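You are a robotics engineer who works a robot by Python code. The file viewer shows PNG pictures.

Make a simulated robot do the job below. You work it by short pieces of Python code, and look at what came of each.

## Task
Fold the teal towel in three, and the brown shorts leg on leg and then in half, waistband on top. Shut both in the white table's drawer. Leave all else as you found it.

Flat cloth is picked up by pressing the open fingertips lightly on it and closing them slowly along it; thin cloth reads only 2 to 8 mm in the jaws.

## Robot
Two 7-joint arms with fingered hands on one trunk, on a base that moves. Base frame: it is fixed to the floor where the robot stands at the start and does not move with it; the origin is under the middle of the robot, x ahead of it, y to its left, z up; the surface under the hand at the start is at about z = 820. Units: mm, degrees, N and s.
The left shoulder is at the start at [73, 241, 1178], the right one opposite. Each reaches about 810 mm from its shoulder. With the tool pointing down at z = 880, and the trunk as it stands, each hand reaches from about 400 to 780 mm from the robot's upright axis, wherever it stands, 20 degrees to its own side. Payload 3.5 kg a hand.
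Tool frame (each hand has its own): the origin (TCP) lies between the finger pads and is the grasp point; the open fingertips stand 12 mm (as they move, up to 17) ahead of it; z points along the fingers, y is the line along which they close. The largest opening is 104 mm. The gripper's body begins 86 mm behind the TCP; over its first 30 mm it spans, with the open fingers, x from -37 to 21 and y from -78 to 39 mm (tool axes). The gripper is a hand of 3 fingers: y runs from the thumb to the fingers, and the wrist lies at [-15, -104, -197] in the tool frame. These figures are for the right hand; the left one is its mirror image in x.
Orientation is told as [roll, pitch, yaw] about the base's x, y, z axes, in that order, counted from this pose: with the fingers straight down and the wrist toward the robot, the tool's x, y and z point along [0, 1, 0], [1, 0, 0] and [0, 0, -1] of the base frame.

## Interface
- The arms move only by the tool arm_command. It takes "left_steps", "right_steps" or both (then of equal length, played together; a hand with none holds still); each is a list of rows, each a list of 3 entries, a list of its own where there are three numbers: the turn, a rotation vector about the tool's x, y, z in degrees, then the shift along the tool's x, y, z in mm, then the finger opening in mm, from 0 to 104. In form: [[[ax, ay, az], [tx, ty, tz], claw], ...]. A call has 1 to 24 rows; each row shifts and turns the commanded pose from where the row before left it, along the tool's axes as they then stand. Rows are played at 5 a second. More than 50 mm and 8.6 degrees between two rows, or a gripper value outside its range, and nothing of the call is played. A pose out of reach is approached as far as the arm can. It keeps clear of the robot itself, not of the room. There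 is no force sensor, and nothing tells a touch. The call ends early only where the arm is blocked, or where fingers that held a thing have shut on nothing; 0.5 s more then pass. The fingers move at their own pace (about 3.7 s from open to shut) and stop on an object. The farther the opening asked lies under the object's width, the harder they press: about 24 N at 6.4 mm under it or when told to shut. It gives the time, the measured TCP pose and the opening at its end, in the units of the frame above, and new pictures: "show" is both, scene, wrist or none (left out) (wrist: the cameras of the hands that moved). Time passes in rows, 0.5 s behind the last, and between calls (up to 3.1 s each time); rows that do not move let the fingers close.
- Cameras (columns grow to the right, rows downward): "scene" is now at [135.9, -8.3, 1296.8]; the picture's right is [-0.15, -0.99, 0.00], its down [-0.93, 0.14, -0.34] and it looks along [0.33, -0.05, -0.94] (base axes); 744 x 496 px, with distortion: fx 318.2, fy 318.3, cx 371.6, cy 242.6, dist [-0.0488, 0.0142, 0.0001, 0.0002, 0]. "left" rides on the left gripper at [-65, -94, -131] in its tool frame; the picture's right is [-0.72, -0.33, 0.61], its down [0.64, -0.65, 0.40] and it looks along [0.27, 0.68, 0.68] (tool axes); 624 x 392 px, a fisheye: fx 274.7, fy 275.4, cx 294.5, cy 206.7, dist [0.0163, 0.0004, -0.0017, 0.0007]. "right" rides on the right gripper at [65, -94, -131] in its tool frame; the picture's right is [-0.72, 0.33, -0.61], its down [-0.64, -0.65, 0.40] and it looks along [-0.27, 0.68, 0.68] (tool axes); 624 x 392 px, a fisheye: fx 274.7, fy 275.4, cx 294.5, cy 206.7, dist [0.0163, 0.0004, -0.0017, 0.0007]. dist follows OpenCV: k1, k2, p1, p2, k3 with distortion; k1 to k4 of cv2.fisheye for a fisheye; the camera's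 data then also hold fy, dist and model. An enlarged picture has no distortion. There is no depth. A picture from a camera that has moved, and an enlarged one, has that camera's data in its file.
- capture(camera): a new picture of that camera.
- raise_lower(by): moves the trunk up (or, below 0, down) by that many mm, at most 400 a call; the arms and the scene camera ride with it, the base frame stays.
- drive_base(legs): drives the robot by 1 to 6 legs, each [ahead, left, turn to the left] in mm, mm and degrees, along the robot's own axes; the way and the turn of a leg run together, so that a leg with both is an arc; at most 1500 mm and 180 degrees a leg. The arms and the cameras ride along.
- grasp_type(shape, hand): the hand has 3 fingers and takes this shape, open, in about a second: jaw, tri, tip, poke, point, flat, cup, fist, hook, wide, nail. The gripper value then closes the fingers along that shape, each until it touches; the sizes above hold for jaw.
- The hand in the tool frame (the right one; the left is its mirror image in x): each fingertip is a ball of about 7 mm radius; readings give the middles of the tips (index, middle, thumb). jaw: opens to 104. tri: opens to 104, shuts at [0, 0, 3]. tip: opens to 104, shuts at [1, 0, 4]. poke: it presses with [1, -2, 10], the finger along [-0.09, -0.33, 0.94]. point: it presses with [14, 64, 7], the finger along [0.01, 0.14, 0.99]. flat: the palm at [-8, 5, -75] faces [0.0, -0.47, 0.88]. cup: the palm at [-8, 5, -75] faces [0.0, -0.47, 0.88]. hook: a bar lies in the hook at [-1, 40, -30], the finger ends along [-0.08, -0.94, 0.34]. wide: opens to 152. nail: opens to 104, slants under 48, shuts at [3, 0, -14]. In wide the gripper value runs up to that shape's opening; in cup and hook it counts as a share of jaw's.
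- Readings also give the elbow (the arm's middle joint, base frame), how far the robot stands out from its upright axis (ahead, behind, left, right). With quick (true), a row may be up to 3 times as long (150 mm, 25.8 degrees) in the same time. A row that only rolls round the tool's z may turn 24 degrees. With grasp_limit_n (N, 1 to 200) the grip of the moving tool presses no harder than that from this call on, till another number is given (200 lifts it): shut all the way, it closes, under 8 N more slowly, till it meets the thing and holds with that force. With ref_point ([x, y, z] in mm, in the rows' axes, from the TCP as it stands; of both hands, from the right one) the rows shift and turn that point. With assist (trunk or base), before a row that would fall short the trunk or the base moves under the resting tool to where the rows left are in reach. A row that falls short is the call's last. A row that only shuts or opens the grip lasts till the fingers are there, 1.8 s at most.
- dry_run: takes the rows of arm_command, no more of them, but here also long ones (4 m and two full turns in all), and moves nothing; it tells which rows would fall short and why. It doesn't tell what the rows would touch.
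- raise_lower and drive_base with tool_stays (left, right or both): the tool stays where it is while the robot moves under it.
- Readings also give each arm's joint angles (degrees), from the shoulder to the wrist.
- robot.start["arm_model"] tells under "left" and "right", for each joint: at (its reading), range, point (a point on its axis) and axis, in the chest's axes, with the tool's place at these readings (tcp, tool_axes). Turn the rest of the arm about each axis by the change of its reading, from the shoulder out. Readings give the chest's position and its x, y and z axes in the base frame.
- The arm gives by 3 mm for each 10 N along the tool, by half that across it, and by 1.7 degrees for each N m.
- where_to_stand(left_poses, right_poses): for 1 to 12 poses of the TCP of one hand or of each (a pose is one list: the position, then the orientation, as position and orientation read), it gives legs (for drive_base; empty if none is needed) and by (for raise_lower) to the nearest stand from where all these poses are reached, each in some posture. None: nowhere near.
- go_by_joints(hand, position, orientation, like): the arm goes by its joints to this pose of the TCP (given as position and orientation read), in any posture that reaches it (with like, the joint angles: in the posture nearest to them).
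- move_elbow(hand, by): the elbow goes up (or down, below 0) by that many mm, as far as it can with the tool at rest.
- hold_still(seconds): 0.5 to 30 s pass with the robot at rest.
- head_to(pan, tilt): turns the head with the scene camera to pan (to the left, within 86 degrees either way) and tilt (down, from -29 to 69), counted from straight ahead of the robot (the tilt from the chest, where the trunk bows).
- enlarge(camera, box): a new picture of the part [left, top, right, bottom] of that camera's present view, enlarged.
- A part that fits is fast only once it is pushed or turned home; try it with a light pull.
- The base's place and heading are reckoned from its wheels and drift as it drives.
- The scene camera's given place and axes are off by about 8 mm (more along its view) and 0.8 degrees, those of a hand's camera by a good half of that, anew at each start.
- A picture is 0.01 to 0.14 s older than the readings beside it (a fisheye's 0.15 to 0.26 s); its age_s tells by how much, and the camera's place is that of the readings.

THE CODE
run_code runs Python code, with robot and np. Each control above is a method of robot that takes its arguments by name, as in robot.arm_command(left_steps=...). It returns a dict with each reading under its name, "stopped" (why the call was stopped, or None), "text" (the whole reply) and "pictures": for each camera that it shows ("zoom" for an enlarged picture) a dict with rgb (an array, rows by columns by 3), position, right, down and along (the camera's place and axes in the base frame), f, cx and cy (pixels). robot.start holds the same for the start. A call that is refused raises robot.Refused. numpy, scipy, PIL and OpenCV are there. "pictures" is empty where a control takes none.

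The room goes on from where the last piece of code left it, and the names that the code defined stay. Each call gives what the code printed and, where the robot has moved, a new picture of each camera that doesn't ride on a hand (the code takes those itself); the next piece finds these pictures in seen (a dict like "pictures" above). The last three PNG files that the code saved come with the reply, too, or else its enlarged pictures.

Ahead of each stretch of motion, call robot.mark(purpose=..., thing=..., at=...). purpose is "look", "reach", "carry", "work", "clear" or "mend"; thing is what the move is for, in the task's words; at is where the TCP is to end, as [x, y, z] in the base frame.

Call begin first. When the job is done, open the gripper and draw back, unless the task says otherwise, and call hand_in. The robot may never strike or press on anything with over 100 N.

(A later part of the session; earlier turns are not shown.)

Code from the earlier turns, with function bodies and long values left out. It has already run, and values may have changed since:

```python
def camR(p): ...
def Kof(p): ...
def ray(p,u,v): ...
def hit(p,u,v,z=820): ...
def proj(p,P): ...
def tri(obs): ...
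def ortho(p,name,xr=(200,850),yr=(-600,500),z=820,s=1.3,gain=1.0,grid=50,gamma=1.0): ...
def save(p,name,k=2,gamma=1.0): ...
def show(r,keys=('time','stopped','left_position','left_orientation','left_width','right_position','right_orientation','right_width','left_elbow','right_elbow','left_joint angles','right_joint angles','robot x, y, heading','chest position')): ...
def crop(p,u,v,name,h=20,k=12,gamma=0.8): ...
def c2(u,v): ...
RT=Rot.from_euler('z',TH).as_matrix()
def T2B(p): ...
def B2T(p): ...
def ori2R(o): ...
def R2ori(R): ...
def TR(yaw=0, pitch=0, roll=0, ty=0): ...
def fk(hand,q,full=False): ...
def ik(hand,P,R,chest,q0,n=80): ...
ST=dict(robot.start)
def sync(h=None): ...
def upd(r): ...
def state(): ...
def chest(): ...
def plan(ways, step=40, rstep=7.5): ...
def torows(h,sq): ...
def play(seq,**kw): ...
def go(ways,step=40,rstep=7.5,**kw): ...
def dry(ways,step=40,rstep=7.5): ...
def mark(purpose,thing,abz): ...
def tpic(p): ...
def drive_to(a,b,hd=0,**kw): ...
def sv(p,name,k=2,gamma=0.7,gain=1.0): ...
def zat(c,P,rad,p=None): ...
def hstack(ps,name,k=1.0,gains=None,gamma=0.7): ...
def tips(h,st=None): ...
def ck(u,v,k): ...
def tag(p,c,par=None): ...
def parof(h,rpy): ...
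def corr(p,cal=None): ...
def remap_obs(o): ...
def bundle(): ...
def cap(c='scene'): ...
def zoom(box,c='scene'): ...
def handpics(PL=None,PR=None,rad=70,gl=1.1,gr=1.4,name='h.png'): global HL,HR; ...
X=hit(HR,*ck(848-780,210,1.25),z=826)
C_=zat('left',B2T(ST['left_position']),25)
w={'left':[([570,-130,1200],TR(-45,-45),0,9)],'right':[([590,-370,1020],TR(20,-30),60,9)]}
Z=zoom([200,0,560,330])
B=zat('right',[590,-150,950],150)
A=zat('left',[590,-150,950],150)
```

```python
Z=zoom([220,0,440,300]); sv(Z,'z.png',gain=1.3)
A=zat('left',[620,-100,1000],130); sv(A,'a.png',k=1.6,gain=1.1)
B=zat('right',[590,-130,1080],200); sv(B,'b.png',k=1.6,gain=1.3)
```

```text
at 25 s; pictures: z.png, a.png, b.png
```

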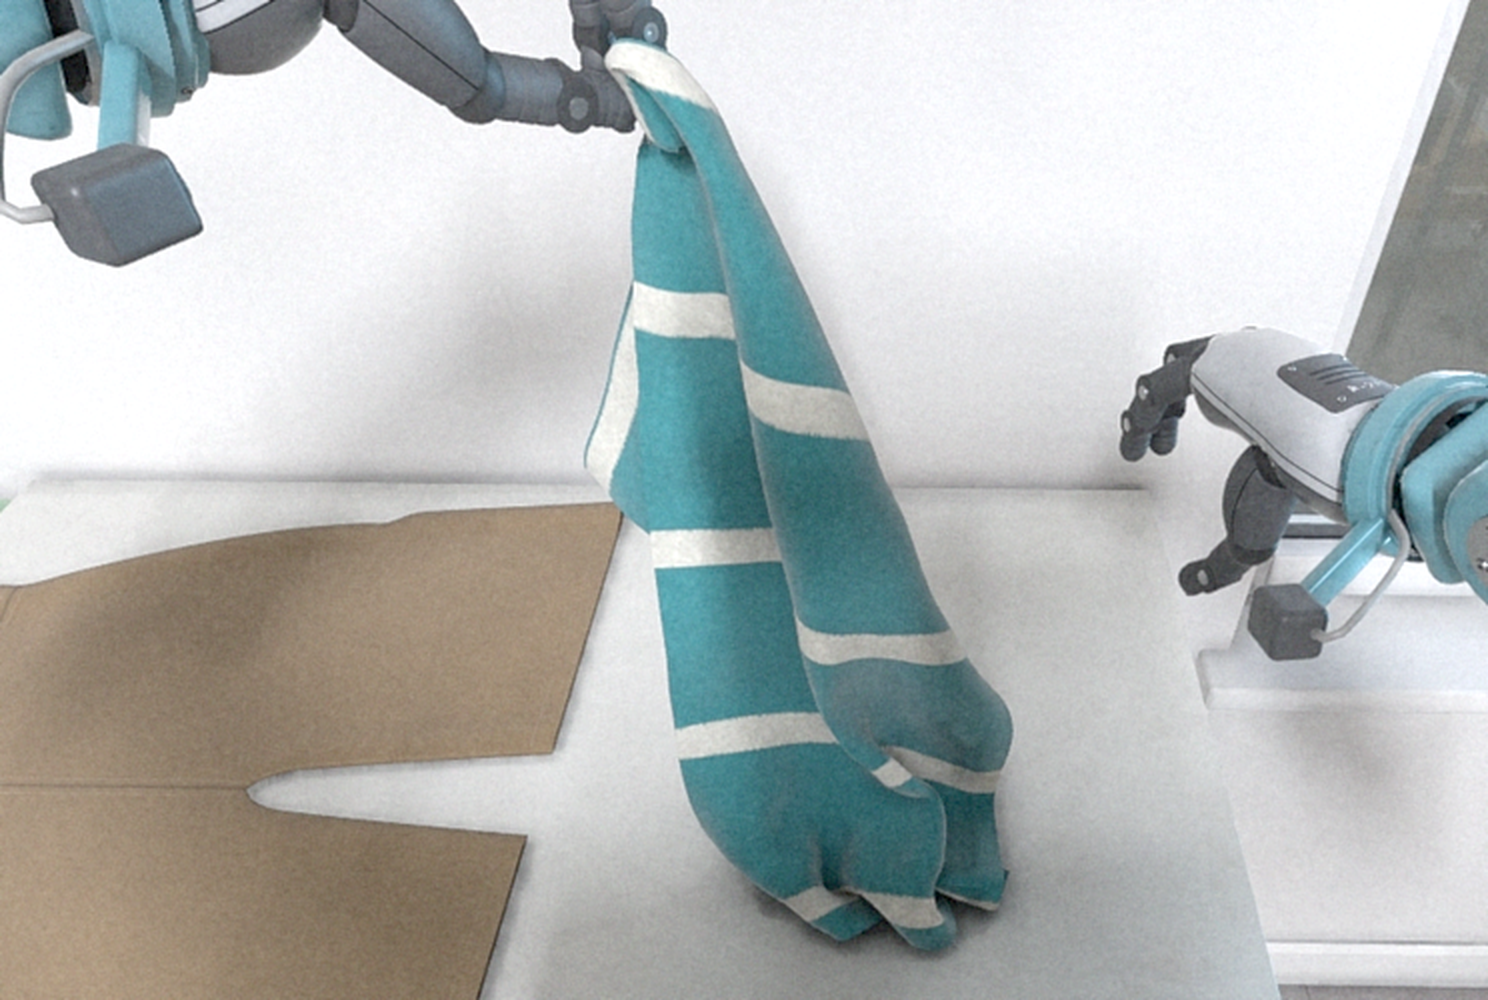

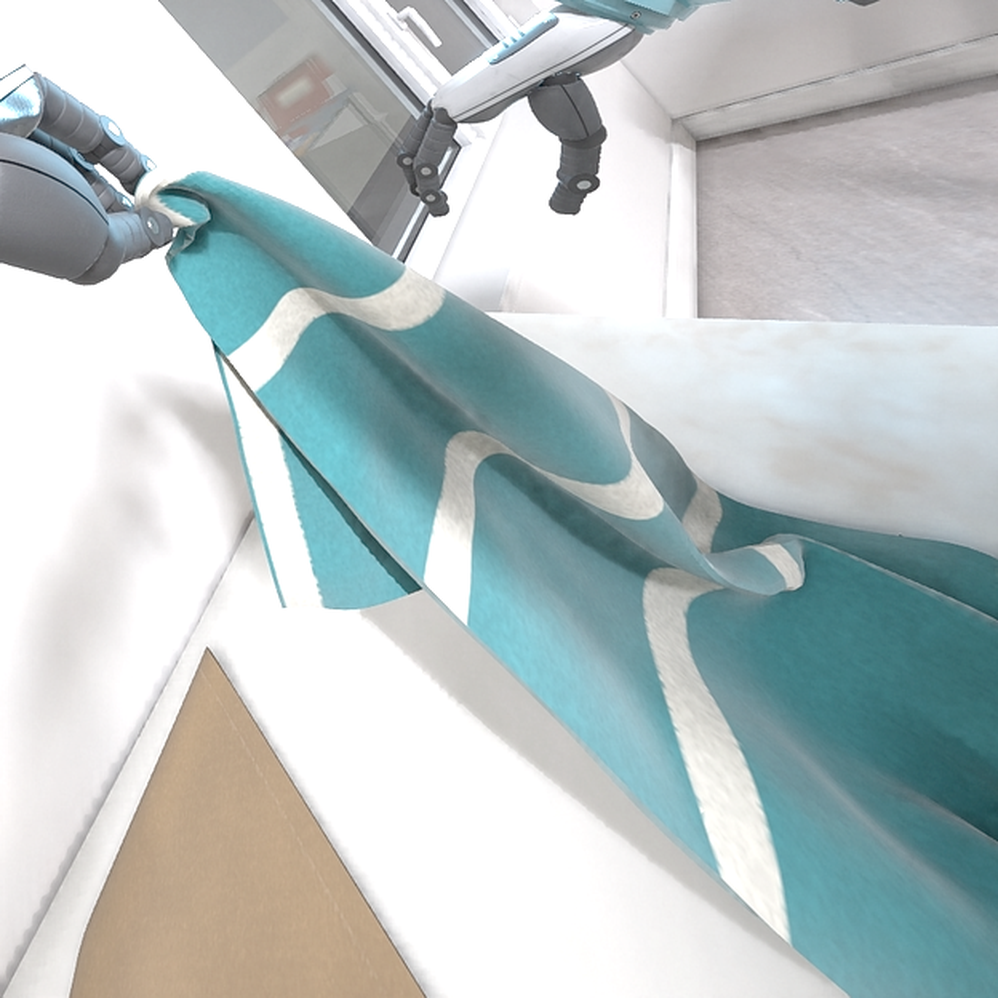

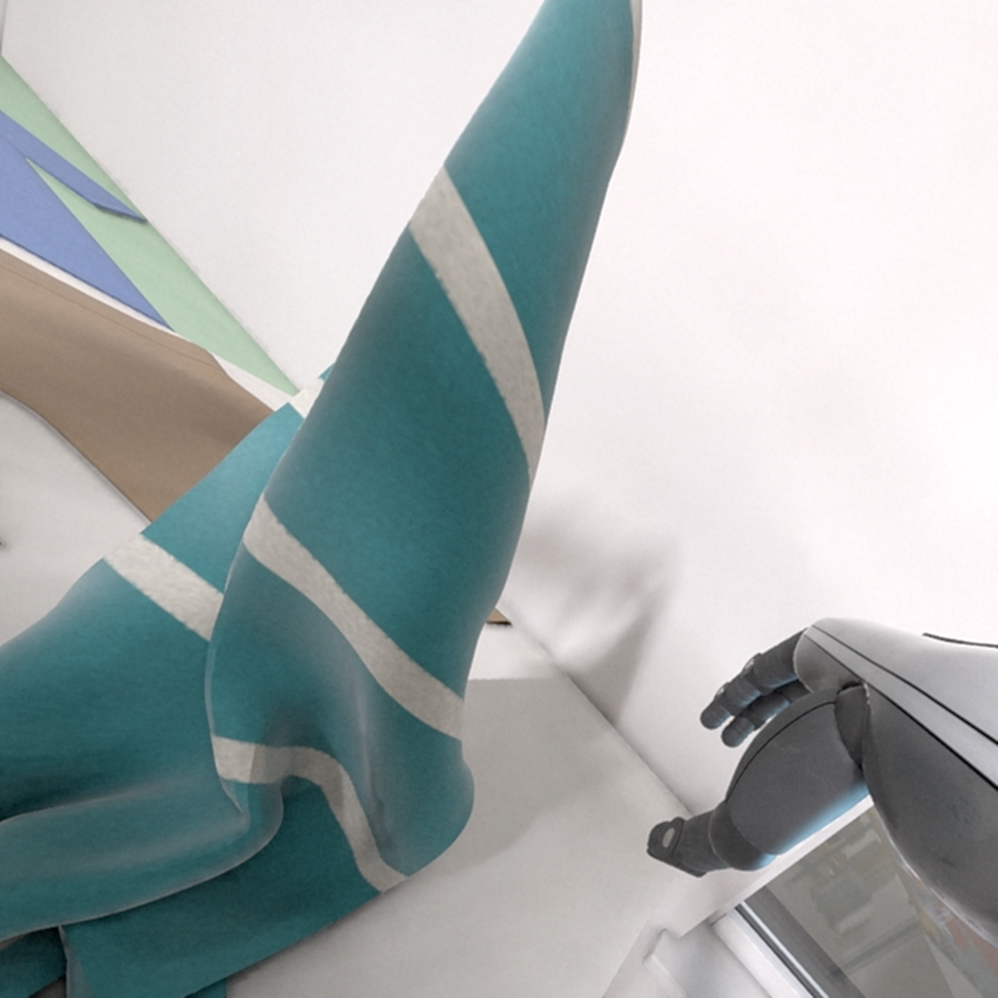

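```python
print('corner',tri([(Z,*c2(584,465)),(A,*ck(282,607,1.6))]))
print('stripe end',tri([(Z,*c2(611,497)),(A,*ck(324,608,1.6))]))
for zz,aa in [((634,283),(228,357)),((633,329),(255,392)),((651,531),(423,590)),((654,569),(468,625)),((675,729),(722,875)),((680,759),(790,945))]:
    print('left edge',tri([(Z,*c2(*zz)),(A,*ck(*aa,1.6))]))
for P in [(634,283),(600,400)]:
    print(ray(Z,*c2(*P)))
```

```text
corner (array([ 612.9,  -72.9, 1031. ]), array([1.6, 1.6]))
stripe end (array([ 606.9,  -85.1, 1016.7]), array([2., 2.]))
left edge (array([ 581.8, -121.7, 1134.5]), array([1.3, 1.3]))
left edge (array([ 577.6, -119. , 1117.5]), array([1.5, 1.5]))
left edge (array([ 564.3, -112.9, 1024.9]), array([0.8, 0.8]))
left edge (array([ 556. , -113.9, 1010.1]), array([2.1, 2.1]))
left edge (array([ 532.1, -114.4,  922.5]), array([2.4, 2.4]))
left edge (array([ 527.3, -114.4,  903.1]), array([1.8, 1.8]))
[ 0.9  0.2 -0.4]
[ 0.8  0.3 -0.5]
at 25 s; pictures: none, as the robot has not moved
```

```python
def ikpath(ways,step=40,rstep=7.5,verbose=True,ch=None):
    seq=plan(ways,step,rstep); out={}
    for h in seq:
        q=np.array(ST[h+'_joint angles']); worst=0; L=[]
        for P,R,g in seq[h]:
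            q,e,el=ik(h,P,R,ch or chest(),q); worst=max(worst,e); L.append(e)
        if verbose: print(h,'worst',round(worst,1),'q',q,'elbow',B2T(el))
        out[h]=worst
    return out
for tgt,yaw,p in [([480,-170,1410],-90,-45),([450,-170,1410],-120,-45),([450,-170,1410],-120,-65),([430,-150,1410],-140,-60),([430,-100,1410],-150,-45)]:
    w={'left':[(tgt,TR(yaw,p),0)]}; print(tgt,yaw,p); ikpath(w); dry(w)
```

```text
[480, -170, 1410] -90 -45
left worst 0.2 q [116.   27.  -53.4  60.7 139.6 -72.9 -36.3] elbow [ 318.8  132.8 1277.5]
6 rows: every row is in reach
left fingertips at the last pose, as now bent (base frame): [[376.0, -341.0, 1416.0], [397.0, -335.0, 1410.0], [387.0, -331.0, 1410.0]]
[450, -170, 1410] -120 -45
left worst 8.2 q [ 127.6    0.8  -50.8    4.1  150.  -113.   -58.5] elbow [ 325.4   27.7 1319.3]
10 rows: left hand would fall short: row 10 (row 10: joint 6 at its end (1 is at the shoulder); short by 11.0 mm and 3.0 degrees; the last pose is in reach with the trunk moved by 50.0 mm; with assist the robot looks for a place from which the rows are in reach)
left fingertips at the last pose, as now bent (base frame): [[344.0, -324.0, 1416.0], [366.0, -329.0, 1410.0], [359.0, -320.0, 1410.0]]
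[450, -170, 1410] -120 -65
left worst 0.2 q [106.7  13.5 -41.3  42.2 159.2 -91.1 -50.7] elbow [ 349.4   68.5 1241. ]
11 rows: every row is in reach
left fingertips at the last pose, as now bent (base frame): [[346.0, -322.0, 1420.0], [366.0, -329.0, 1410.0], [359.0, -320.0, 1410.0]]
[430, -150, 1410] -140 -60
left worst 19.2 q [ 112.7    4.5  -38.1   23.7  162.  -113.   -48.7] elbow [ 345.2   22.5 1273.6]
13 rows: left hand would fall short: row 12, 13 (row 12: joint 5, 6 at its end (1 is at the shoulder); short by 10.0 mm and 4.0 degrees; no clear posture reaches the last pose from here; it does with the base 100.0 mm ahead and 0.0 to the left; it does with the tool turned by [-14.0, -5.0, 26.0] degrees about the base axes; with assist the robot looks for a place from which the rows are in reach)
left fingertips at the last pose, as now bent (base frame): [[335.0, -292.0, 1420.0], [351.0, -305.0, 1410.0], [348.0, -295.0, 1410.0]]
[430, -100, 1410] -150 -45
left worst 67.3 q [ 110.5   13.3  -38.8   39.7  162.  -113.   -45.7] elbow [ 344.3   68.2 1261.2]
14 rows: left hand would fall short: row 10, 11, 12, 13, 14 (row 10: joint 6 at its end (1 is at the shoulder); short by 3.0 mm and 2.0 degrees; no clear posture reaches the last pose from here; it does with the base 100.0 mm ahead and 0.0 to the left and the trunk moved by 150.0; with assist the robot looks for a place from which the rows are in reach)
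left fingertips at the last pose, as now bent (base frame): [[351.0, -243.0, 1416.0], [367.0, -259.0, 1410.0], [365.0, -248.0, 1410.0]]
at 25 s; pictures: scene
```

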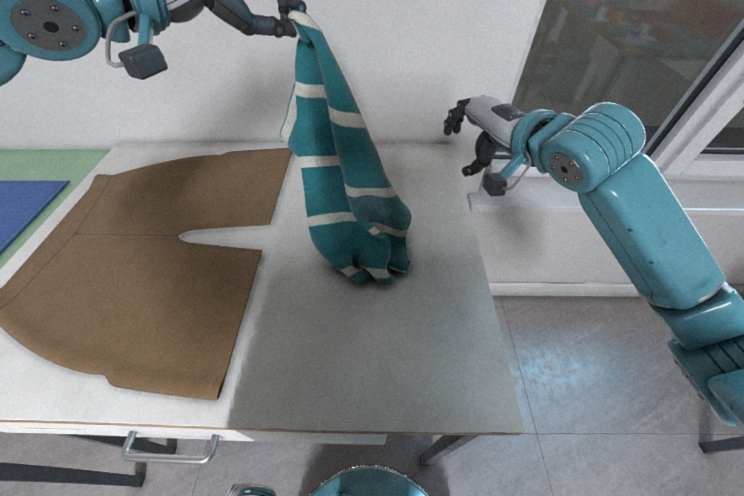

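```python
w={'left':[([520,-160,1370],TR(-65,-58),0,6),([450,-150,1415],TR(-112,-65),0,7)],'right':[([570,-385,1100],TR(35,-45),60,6),([530,-390,1170],TR(50,-60),60,7)]}
dry(w)
mark('mend','teal towel',[450,-150,1415])
r=go(w); state(); print(ST['left_fingertips'])
r=upd(robot.head_to(pan=0,tilt=25))
Z=zoom([170,60,500,496]); sv(Z,'z.png',gain=1.2)
B=zat('right',[450,-150,1200],230); sv(B,'b.png',k=1.6,gain=1.3)
A=zat('left',[450,-150,1250],130); sv(A,'a.png',k=1.6,gain=1.1)
```

```text
13 rows: every row is in reach
left fingertips at the last pose, as now bent (base frame): [[354.0, -305.0, 1426.0], [374.0, -309.0, 1415.0], [366.0, -302.0, 1415.0]]
right fingertips at the last pose, as now bent (base frame): [[371.0, -539.0, 1200.0], [380.0, -554.0, 1200.0], [342.0, -564.0, 1136.0]]
t 28.0 stopped None
left abz [ 449.8 -150.6 1414.5] rpy [   0.7  -65.2 -112.6] w 1.4 | cmd [ 450. -150. 1415.] 0.0 | q [99.3, 15.8, -25.0, 55.7, 142.4, -84.8, -41.1] elb [ 350.9   87.6 1207. ]
right abz [ 530.9 -391.  1170. ] rpy [  0.1 -59.8  49.9] w 57.8 | cmd [ 530. -390. 1170.] 60.0 | q [44.4, 53.1, -18.7, 116.3, 96.2, -27.1, -21.6] elb [ 192.8 -700.3 1040. ]
base [ -12.7 -221.1] 0.3000000000000007 chest [  39.1 -225.  1180.1] [0.9243, -0.3513, -0.1492] trunk [-275.0, 480.0]
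[[-6.3, 13.6, 5.1], [10.8, 0.2, 0.1], [-1.3, 0.9, 0.3]]
at 31 s; pictures: scene, z.png, b.png, a.png
```

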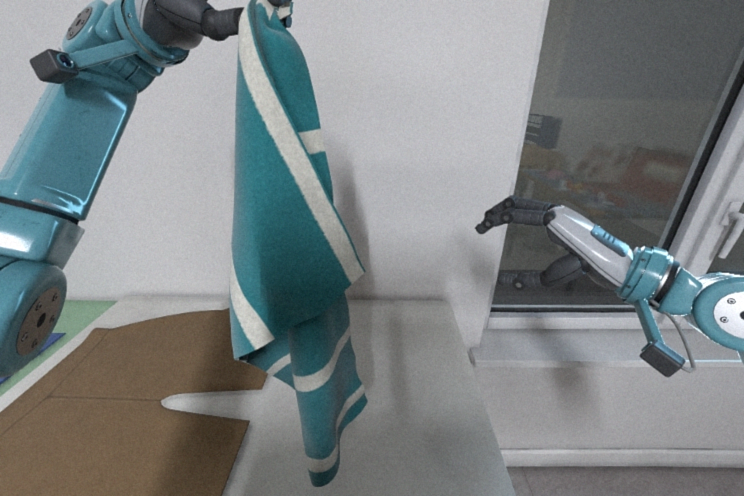

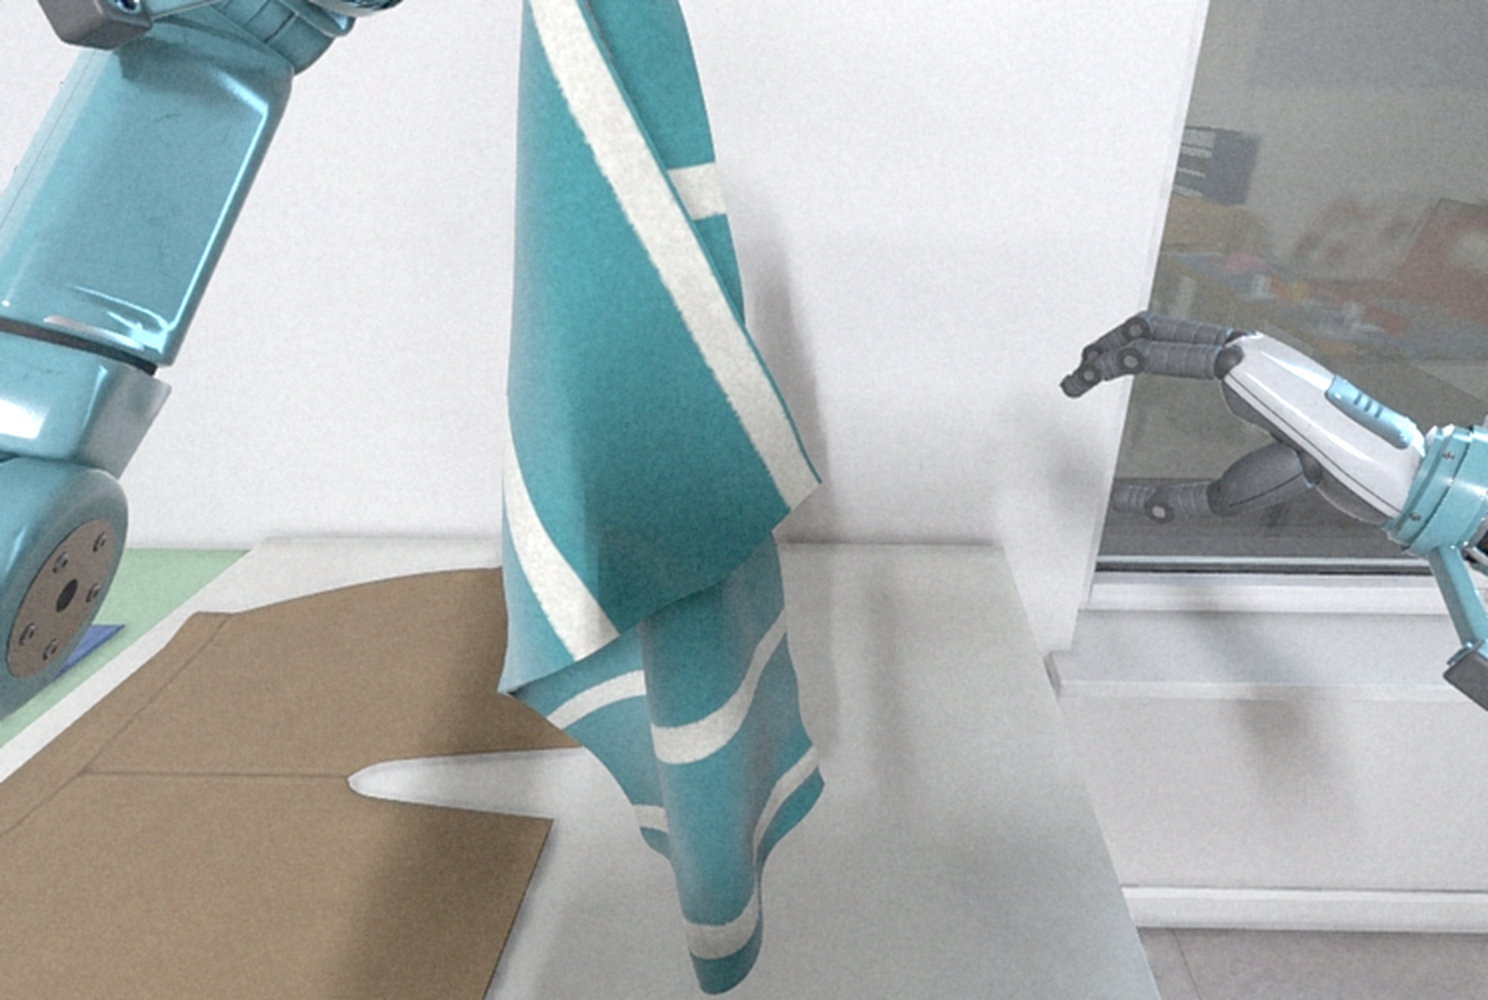

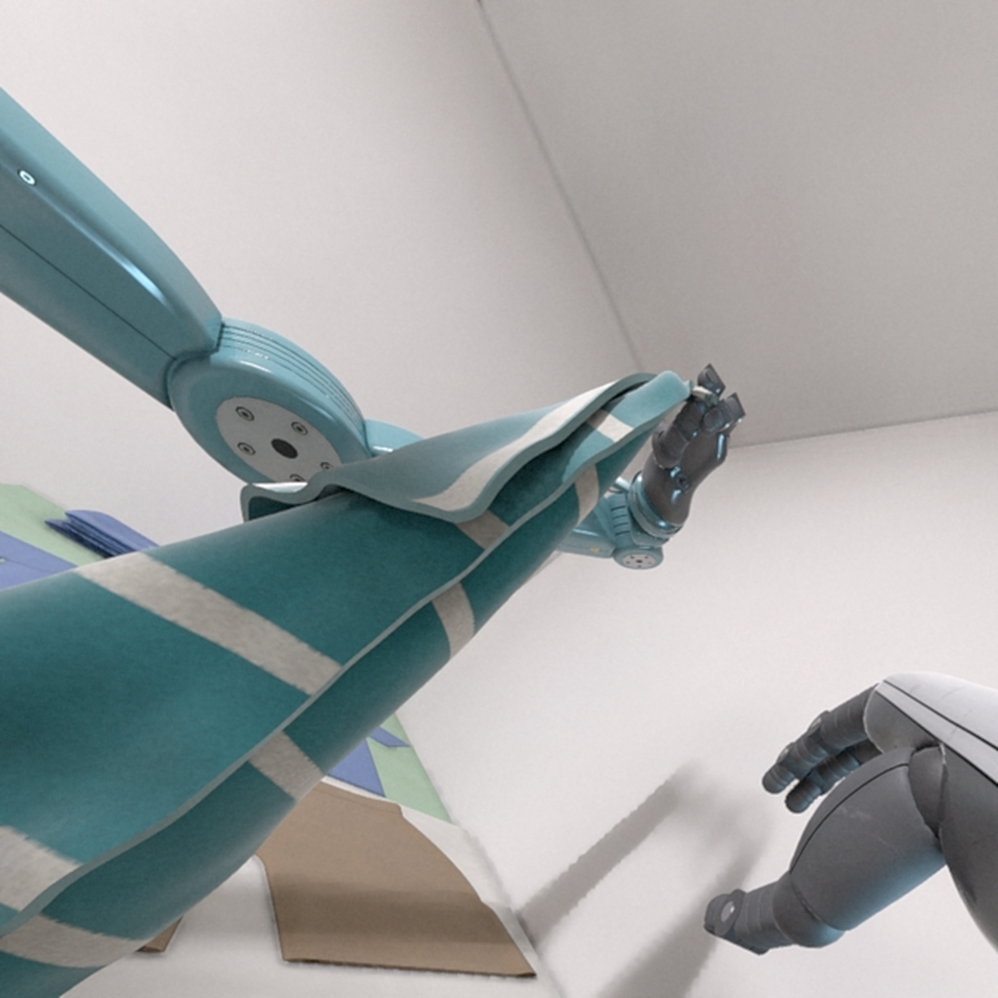

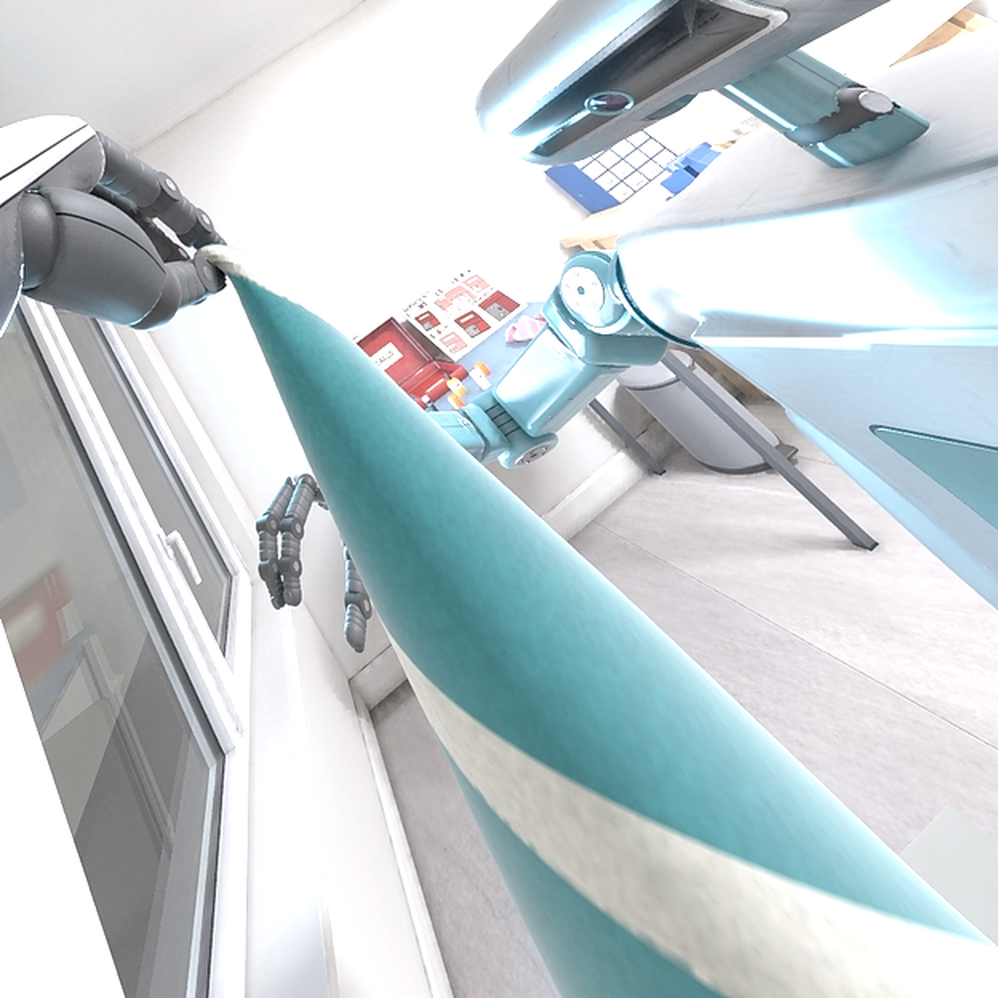

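```python
Z=zoom([280,170,420,340]); sv(Z,'z.png',gain=1.2)
B=zat('right',[430,-210,1200],70); sv(B,'b.png',k=1.6,gain=1.3)
S=cap(); sv(S,'s.png',gamma=0.9)
```

```text
at 36 s; pictures: z.png, b.png, s.png
```

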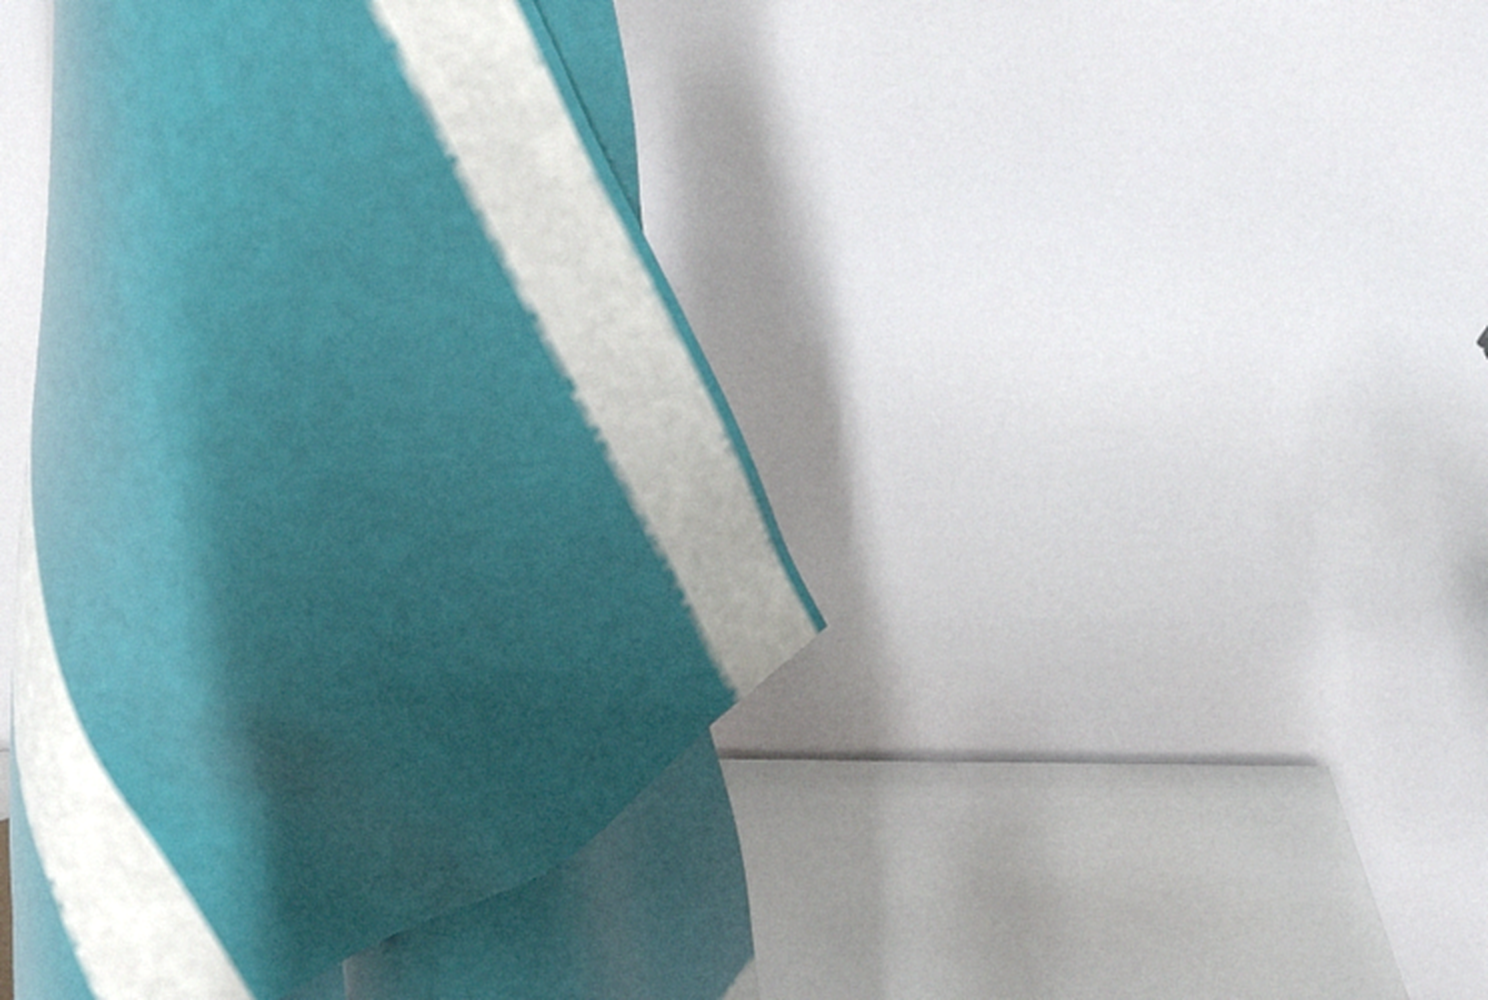

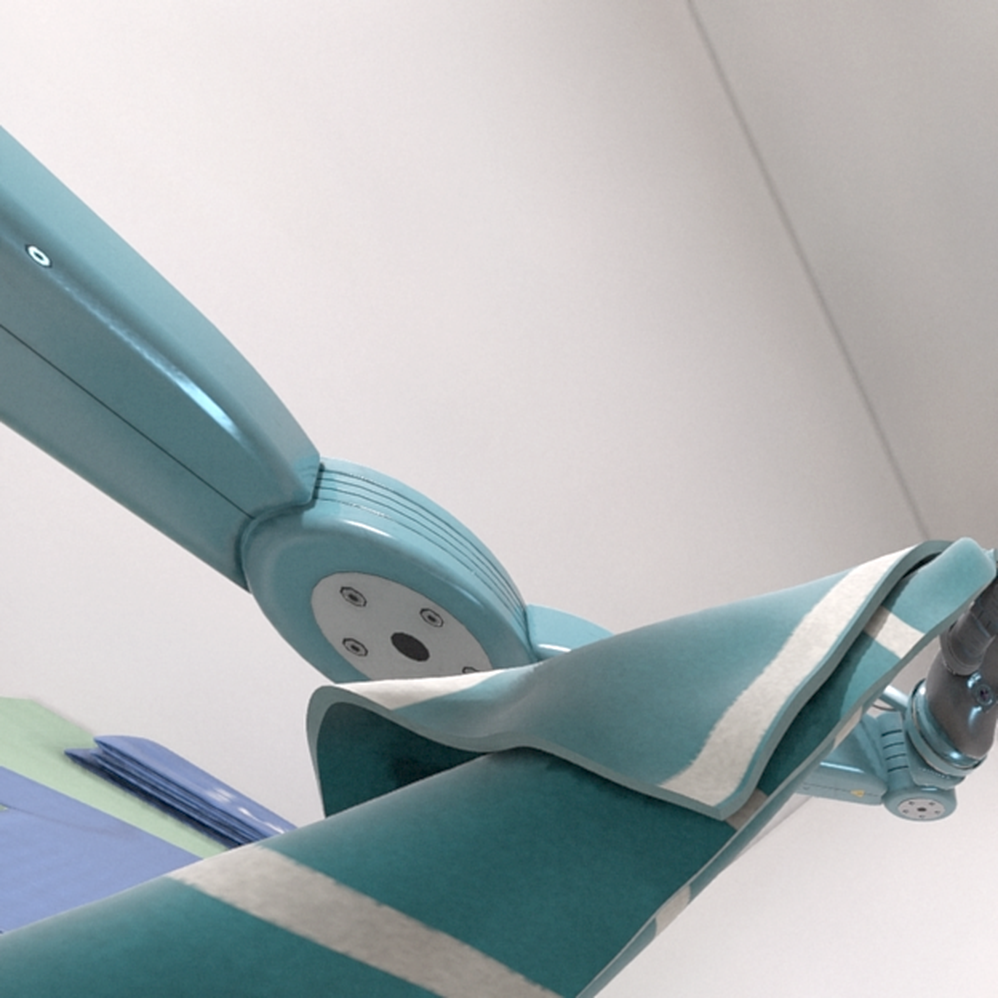

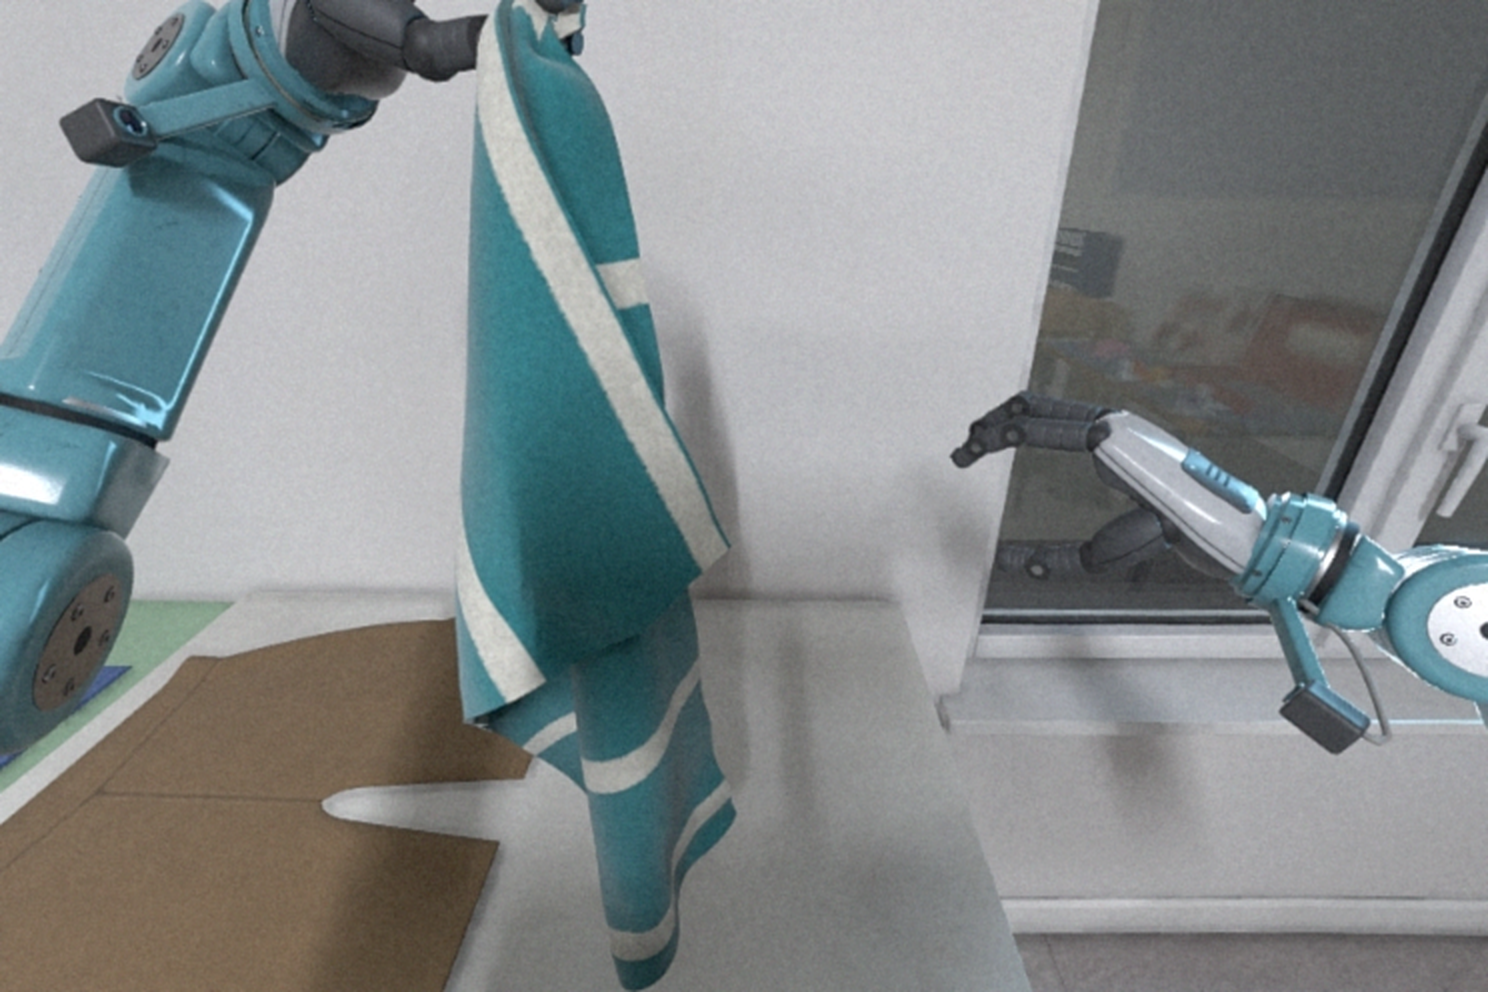

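```python
def curve_tri(p1,uv1,p2,poly):
    # point uv1 in p1 lies on the polyline in p2
    best=None
    poly=np.array(poly,float)
    for i in range(len(poly)-1):
        for t in np.linspace(0,1,40):
            X,res=tri([(p1,*uv1),(p2,*(poly[i]*(1-t)+poly[i+1]*t))])
            if best is None or res[0]<best[1]: best=(X,res[0])
    return best
Pc,res=tri([(Z,*c2(827,628)),(B,*ck(718,808,1.6))]); print('corner',Pc,res)
print('stripe end',tri([(Z,*c2(737,702)),(B,*ck(657,785,1.6))]))
print('stripe2 a',tri([(S,*c2(546,680)),(B,*ck(435,712,1.6))]))
hem=[ck(*p,1.6) for p in [(718,808),(742,788),(760,750),(800,690),(835,650),(880,590),(920,545)]]
for uv in [(780,545),(735,430),(640,225),(520,0)]: print('hem',curve_tri(Z,c2(*uv),B,hem))
lng=[ck(*p,1.6) for p in [(718,808),(657,785),(590,755),(520,735),(480,735),(435,712)]]
for uv in [(650,780),(560,865),(400,930)]: print('long',curve_tri(Z,c2(*uv),B,lng))
back=[ck(*p,1.6) for p in [(580,995),(650,920),(735,830),(830,740),(920,650),(990,580)]]
for uv in [(640,259),(650,305),(690,590),(698,665)]: print('back edge',curve_tri(S,c2(*uv),B,back))
print(B['position'],Z['position'])
```

```text
corner [ 431.6 -219.3 1197.1] [3.2 3.2]
stripe end (array([ 419.9, -204.4, 1189.8]), array([3.1, 3.1]))
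stripe2 a (array([ 381.4, -137.3, 1162.1]), array([4., 4.]))
hem (array([ 434.9, -210.5, 1207.8]), np.float64(0.013220309536561052))
hem (array([ 430.4, -203.9, 1231.4]), np.float64(0.009252022389841196))
hem (array([ 425.4, -191. , 1267.9]), np.float64(0.01896890643070945))
hem (array([ 423.2, -175.9, 1302.1]), np.float64(0.0997778949158674))
long (array([ 404.1, -190.7, 1181.7]), np.float64(0.07539001470372961))
long (array([ 395. , -177. , 1172.1]), np.float64(0.051454501493379004))
long (array([ 387. , -152.9, 1165.7]), np.float64(0.008252674001169216))
back edge (array([ 440.4, -182.1, 1332.6]), np.float64(0.07318208260399886))
back edge (array([ 441. , -185.2, 1313.6]), np.float64(0.1180691421573222))
back edge (array([ 450.6, -196.7, 1159. ]), np.float64(0.11757732149701855))
back edge (array([ 450.6, -200.2, 1113.2]), np.float64(5.482025391749399))
[ 383.3 -474.5 1154.1] [ 159.4 -226.4 1360.4]
at 36 s; pictures: none, as the robot has not moved
```

```python
Rg=TR(17,0,0,ty=82); Rt=RT.T@Rg; print(Rt.T)
G=np.array([426,-205,1210.]); n=Rt[:,1]; zt=Rt[:,2]
pre=G-6*n-50*zt
w={'right':[(pre,Rg,28)]}
ikpath(w); dry(w)
mark('reach','teal towel',G)
r=go(w); state(); print(ST['right_fingertips'])
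Z=zoom([280,190,460,330]); sv(Z,'z.png',gain=1.2)
B=zat('right',G,55); sv(B,'b.png',k=1.6,gain=1.3)
```

```text
[[-0.   0.1  1. ]
 [ 1.   0.3  0. ]
 [-0.3  0.9 -0.1]]
right worst 0.0 q [ 63.8  43.1 -34.4 120.7  91.4 -44.2  76.8] elbow [ 263.5 -659.1 1064.6]
12 rows: every row is in reach
right fingertips at the last pose, as now bent (base frame): [[352.0, -392.0, 1222.0], [352.0, -394.0, 1206.0], [278.0, -389.0, 1216.0]]
t 40.0 stopped None
left abz [ 449.9 -150.4 1414.9] rpy [   0.3  -64.7 -112.2] w 1.4 | cmd [ 450. -150. 1415.] 0.0 | q [99.6, 15.9, -25.2, 55.2, 142.3, -85.2, -41.0] elb [ 350.    87.2 1209. ]
right abz [ 434.9 -254.7 1217.5] rpy [82.2  0.1 17.1] w 29.9 | cmd [ 434.7 -254.1 1217. ] 28.0 | q [63.7, 43.2, -34.4, 120.6, 92.0, -44.0, 76.4] elb [ 262.8 -659.6 1065. ]
base [ -12.7 -221.1] 0.3000000000000007 chest [  38.8 -225.2 1180.6] [0.9244, -0.3513, -0.1486] trunk [-275.0, 480.0]
[[5.7, 19.7, 4.2], [-10.4, 21.7, 3.8], [0.1, -20.9, 1.9]]
at 41 s; pictures: scene, z.png, b.png
```

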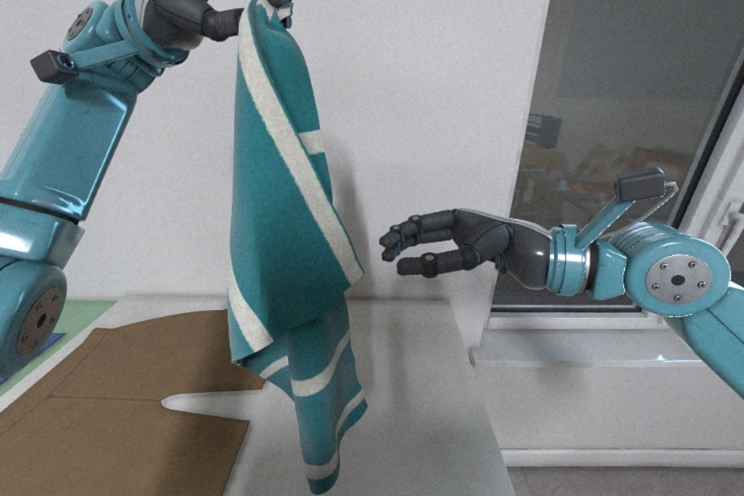

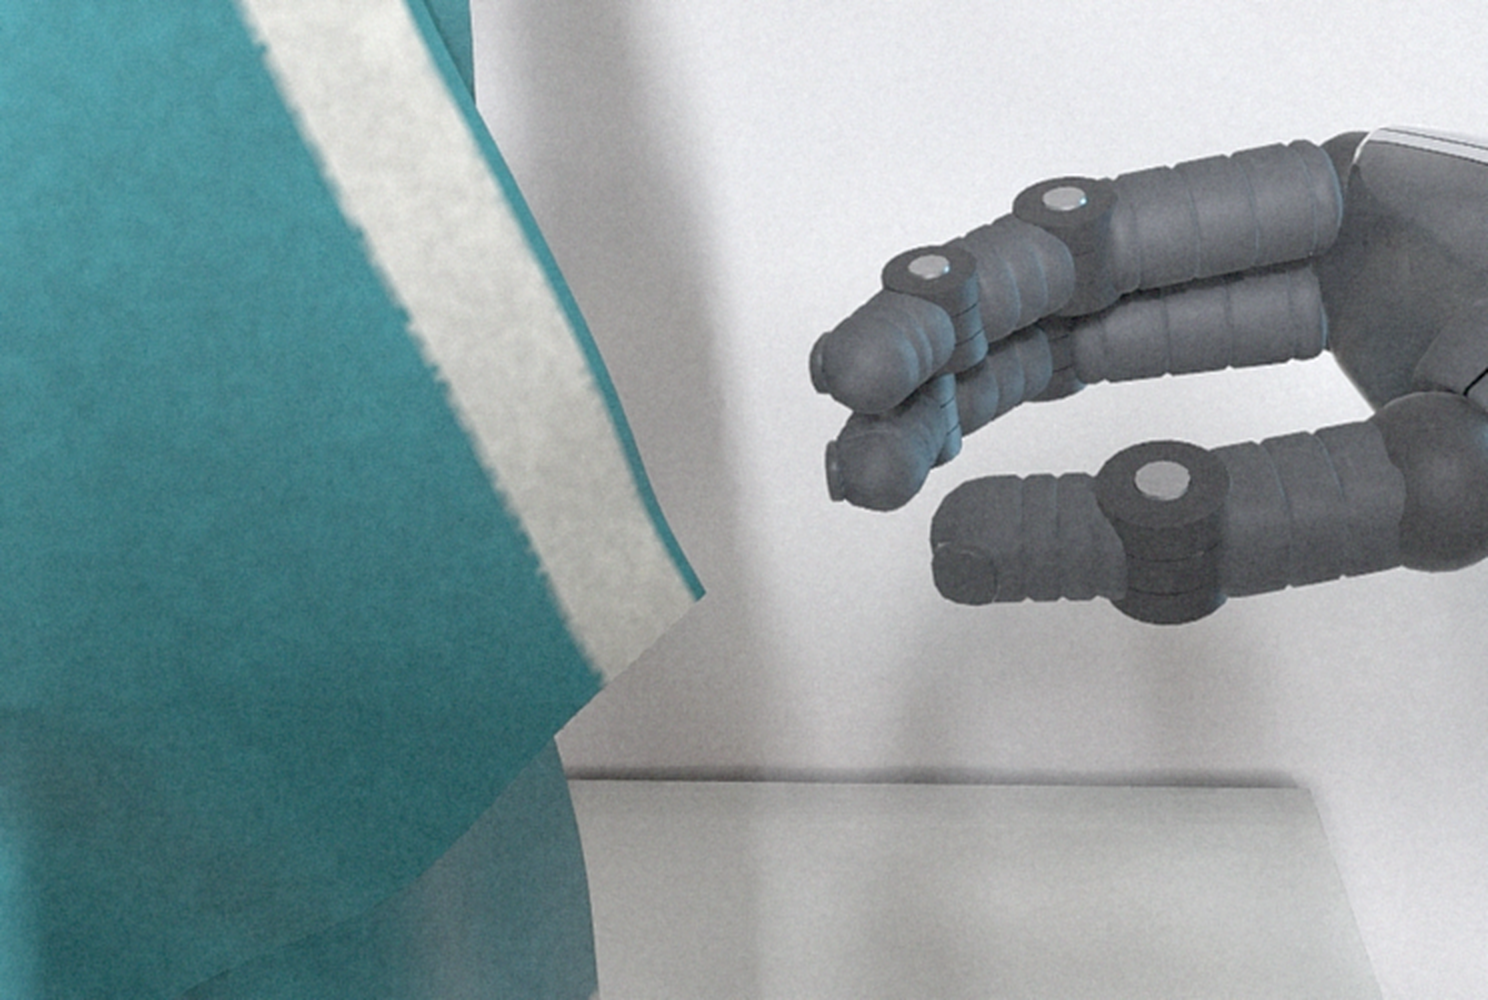

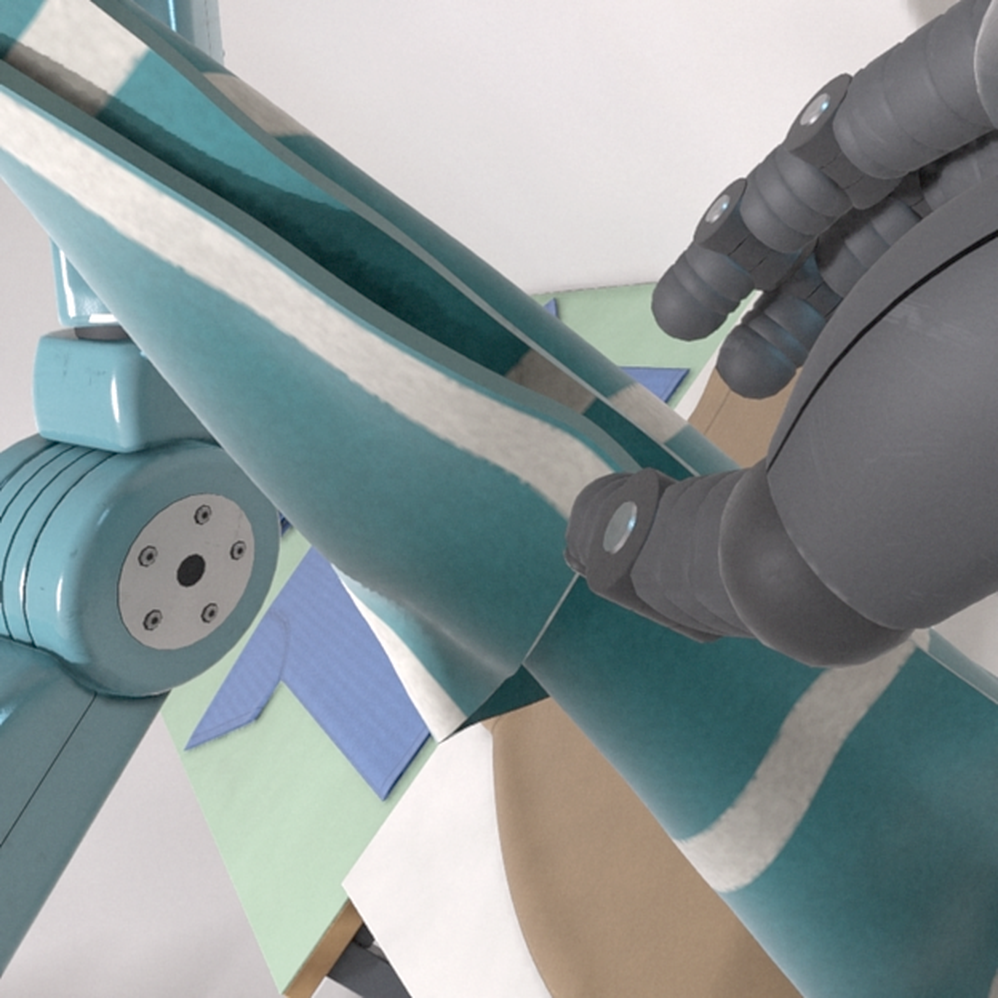

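```python
tt=tips('right'); print(tt, proj(Z,tt)*2, proj(B,tt)*1.6)
hem=[ck(*p,1.6) for p in [(650,490),(620,465),(560,422),(500,392),(400,338),(250,240),(100,140)]]
for uv in [(704,594),(655,520),(610,410),(550,265),(478,115)]: print('hem',curve_tri(Z,c2(*uv),B,hem))
back=[ck(*p,1.6) for p in [(998,705),(915,640),(700,475),(598,398),(530,345),(440,265),(350,200),(280,150)]]
for uv in [(556,738),(575,820),(592,930)]: print('back',curve_tri(Z,c2(*uv),B,back))
print(proj(B,[G,[432,-219,1198]])*1.6,proj(Z,[G,G+[0,0,-3]])*2)
```

```text
[[ 452.2 -244.2 1222.5]
 [ 454.9 -246.1 1206.6]
 [ 414.3 -259.  1217.4]] [[ 881.2  371.9]
 [ 890.3  461.8]
 [1009.   533.6]] [[690.2 310. ]
 [759.2 357. ]
 [629.4 518.2]]
hem (array([ 430.6, -219. , 1198.5]), np.float64(0.0037391425451535096))
hem (array([ 431.1, -212.3, 1210.1]), np.float64(0.0689189934089543))
hem (array([ 428.1, -206.8, 1228.3]), np.float64(0.020343024218367752))
hem (array([ 424.4, -199.9, 1250.5]), np.float64(0.07813121076624507))
hem (array([ 422.9, -192. , 1271.1]), np.float64(0.038754976038647956))
back (array([ 449. , -195.5, 1161.8]), np.float64(0.05843239470894899))
back (array([ 450. , -197.8, 1145.7]), np.float64(0.06012299678689946))
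back (array([ 451.9, -199.8, 1122.3]), np.float64(0.09236727598582964))
[[551.1 457. ]
 [643.  475.3]] [[598.7 537.4]
 [599.3 556.7]]
at 41 s; pictures: none, as the robot has not moved
```

```python
G=np.array([425,-203,1209.])
w={'right':[(G-5*n,None,28,4),(G-1*n,None,0,5),(None,None,0,3)]}
r=go(w); state(); print(ST['right_fingertips'])
Z=zoom([280,190,460,330]); sv(Z,'z.png',gain=1.2)
B=zat('right',G,45); sv(B,'b.png',k=1.6,gain=1.3)
```

```text
t 45.7 stopped None
left abz [ 449.9 -150.5 1414.8] rpy [   0.3  -64.7 -112.2] w 1.4 | cmd [ 450. -150. 1415.] 0.0 | q [99.6, 15.9, -25.2, 55.2, 142.3, -85.2, -41.0] elb [ 350.    87.2 1209. ]
right abz [ 424.7 -203.9 1208.9] rpy [82.2 -0.1 17.1] w 3.7 | cmd [ 424.  -203.3 1209. ] 0.0 | q [65.7, 36.4, -40.4, 122.7, 77.7, -43.0, 87.3] elb [ 285.2 -628.5 1058. ]
base [ -12.7 -221.1] 0.3000000000000007 chest [  38.8 -225.2 1180.6] [0.9244, -0.3513, -0.1487] trunk [-275.0, 480.0]
[[3.2, 7.2, 2.9], [-11.1, 6.3, 1.4], [-0.5, -2.4, -0.6]]
at 47 s; pictures: scene, z.png, b.png
```

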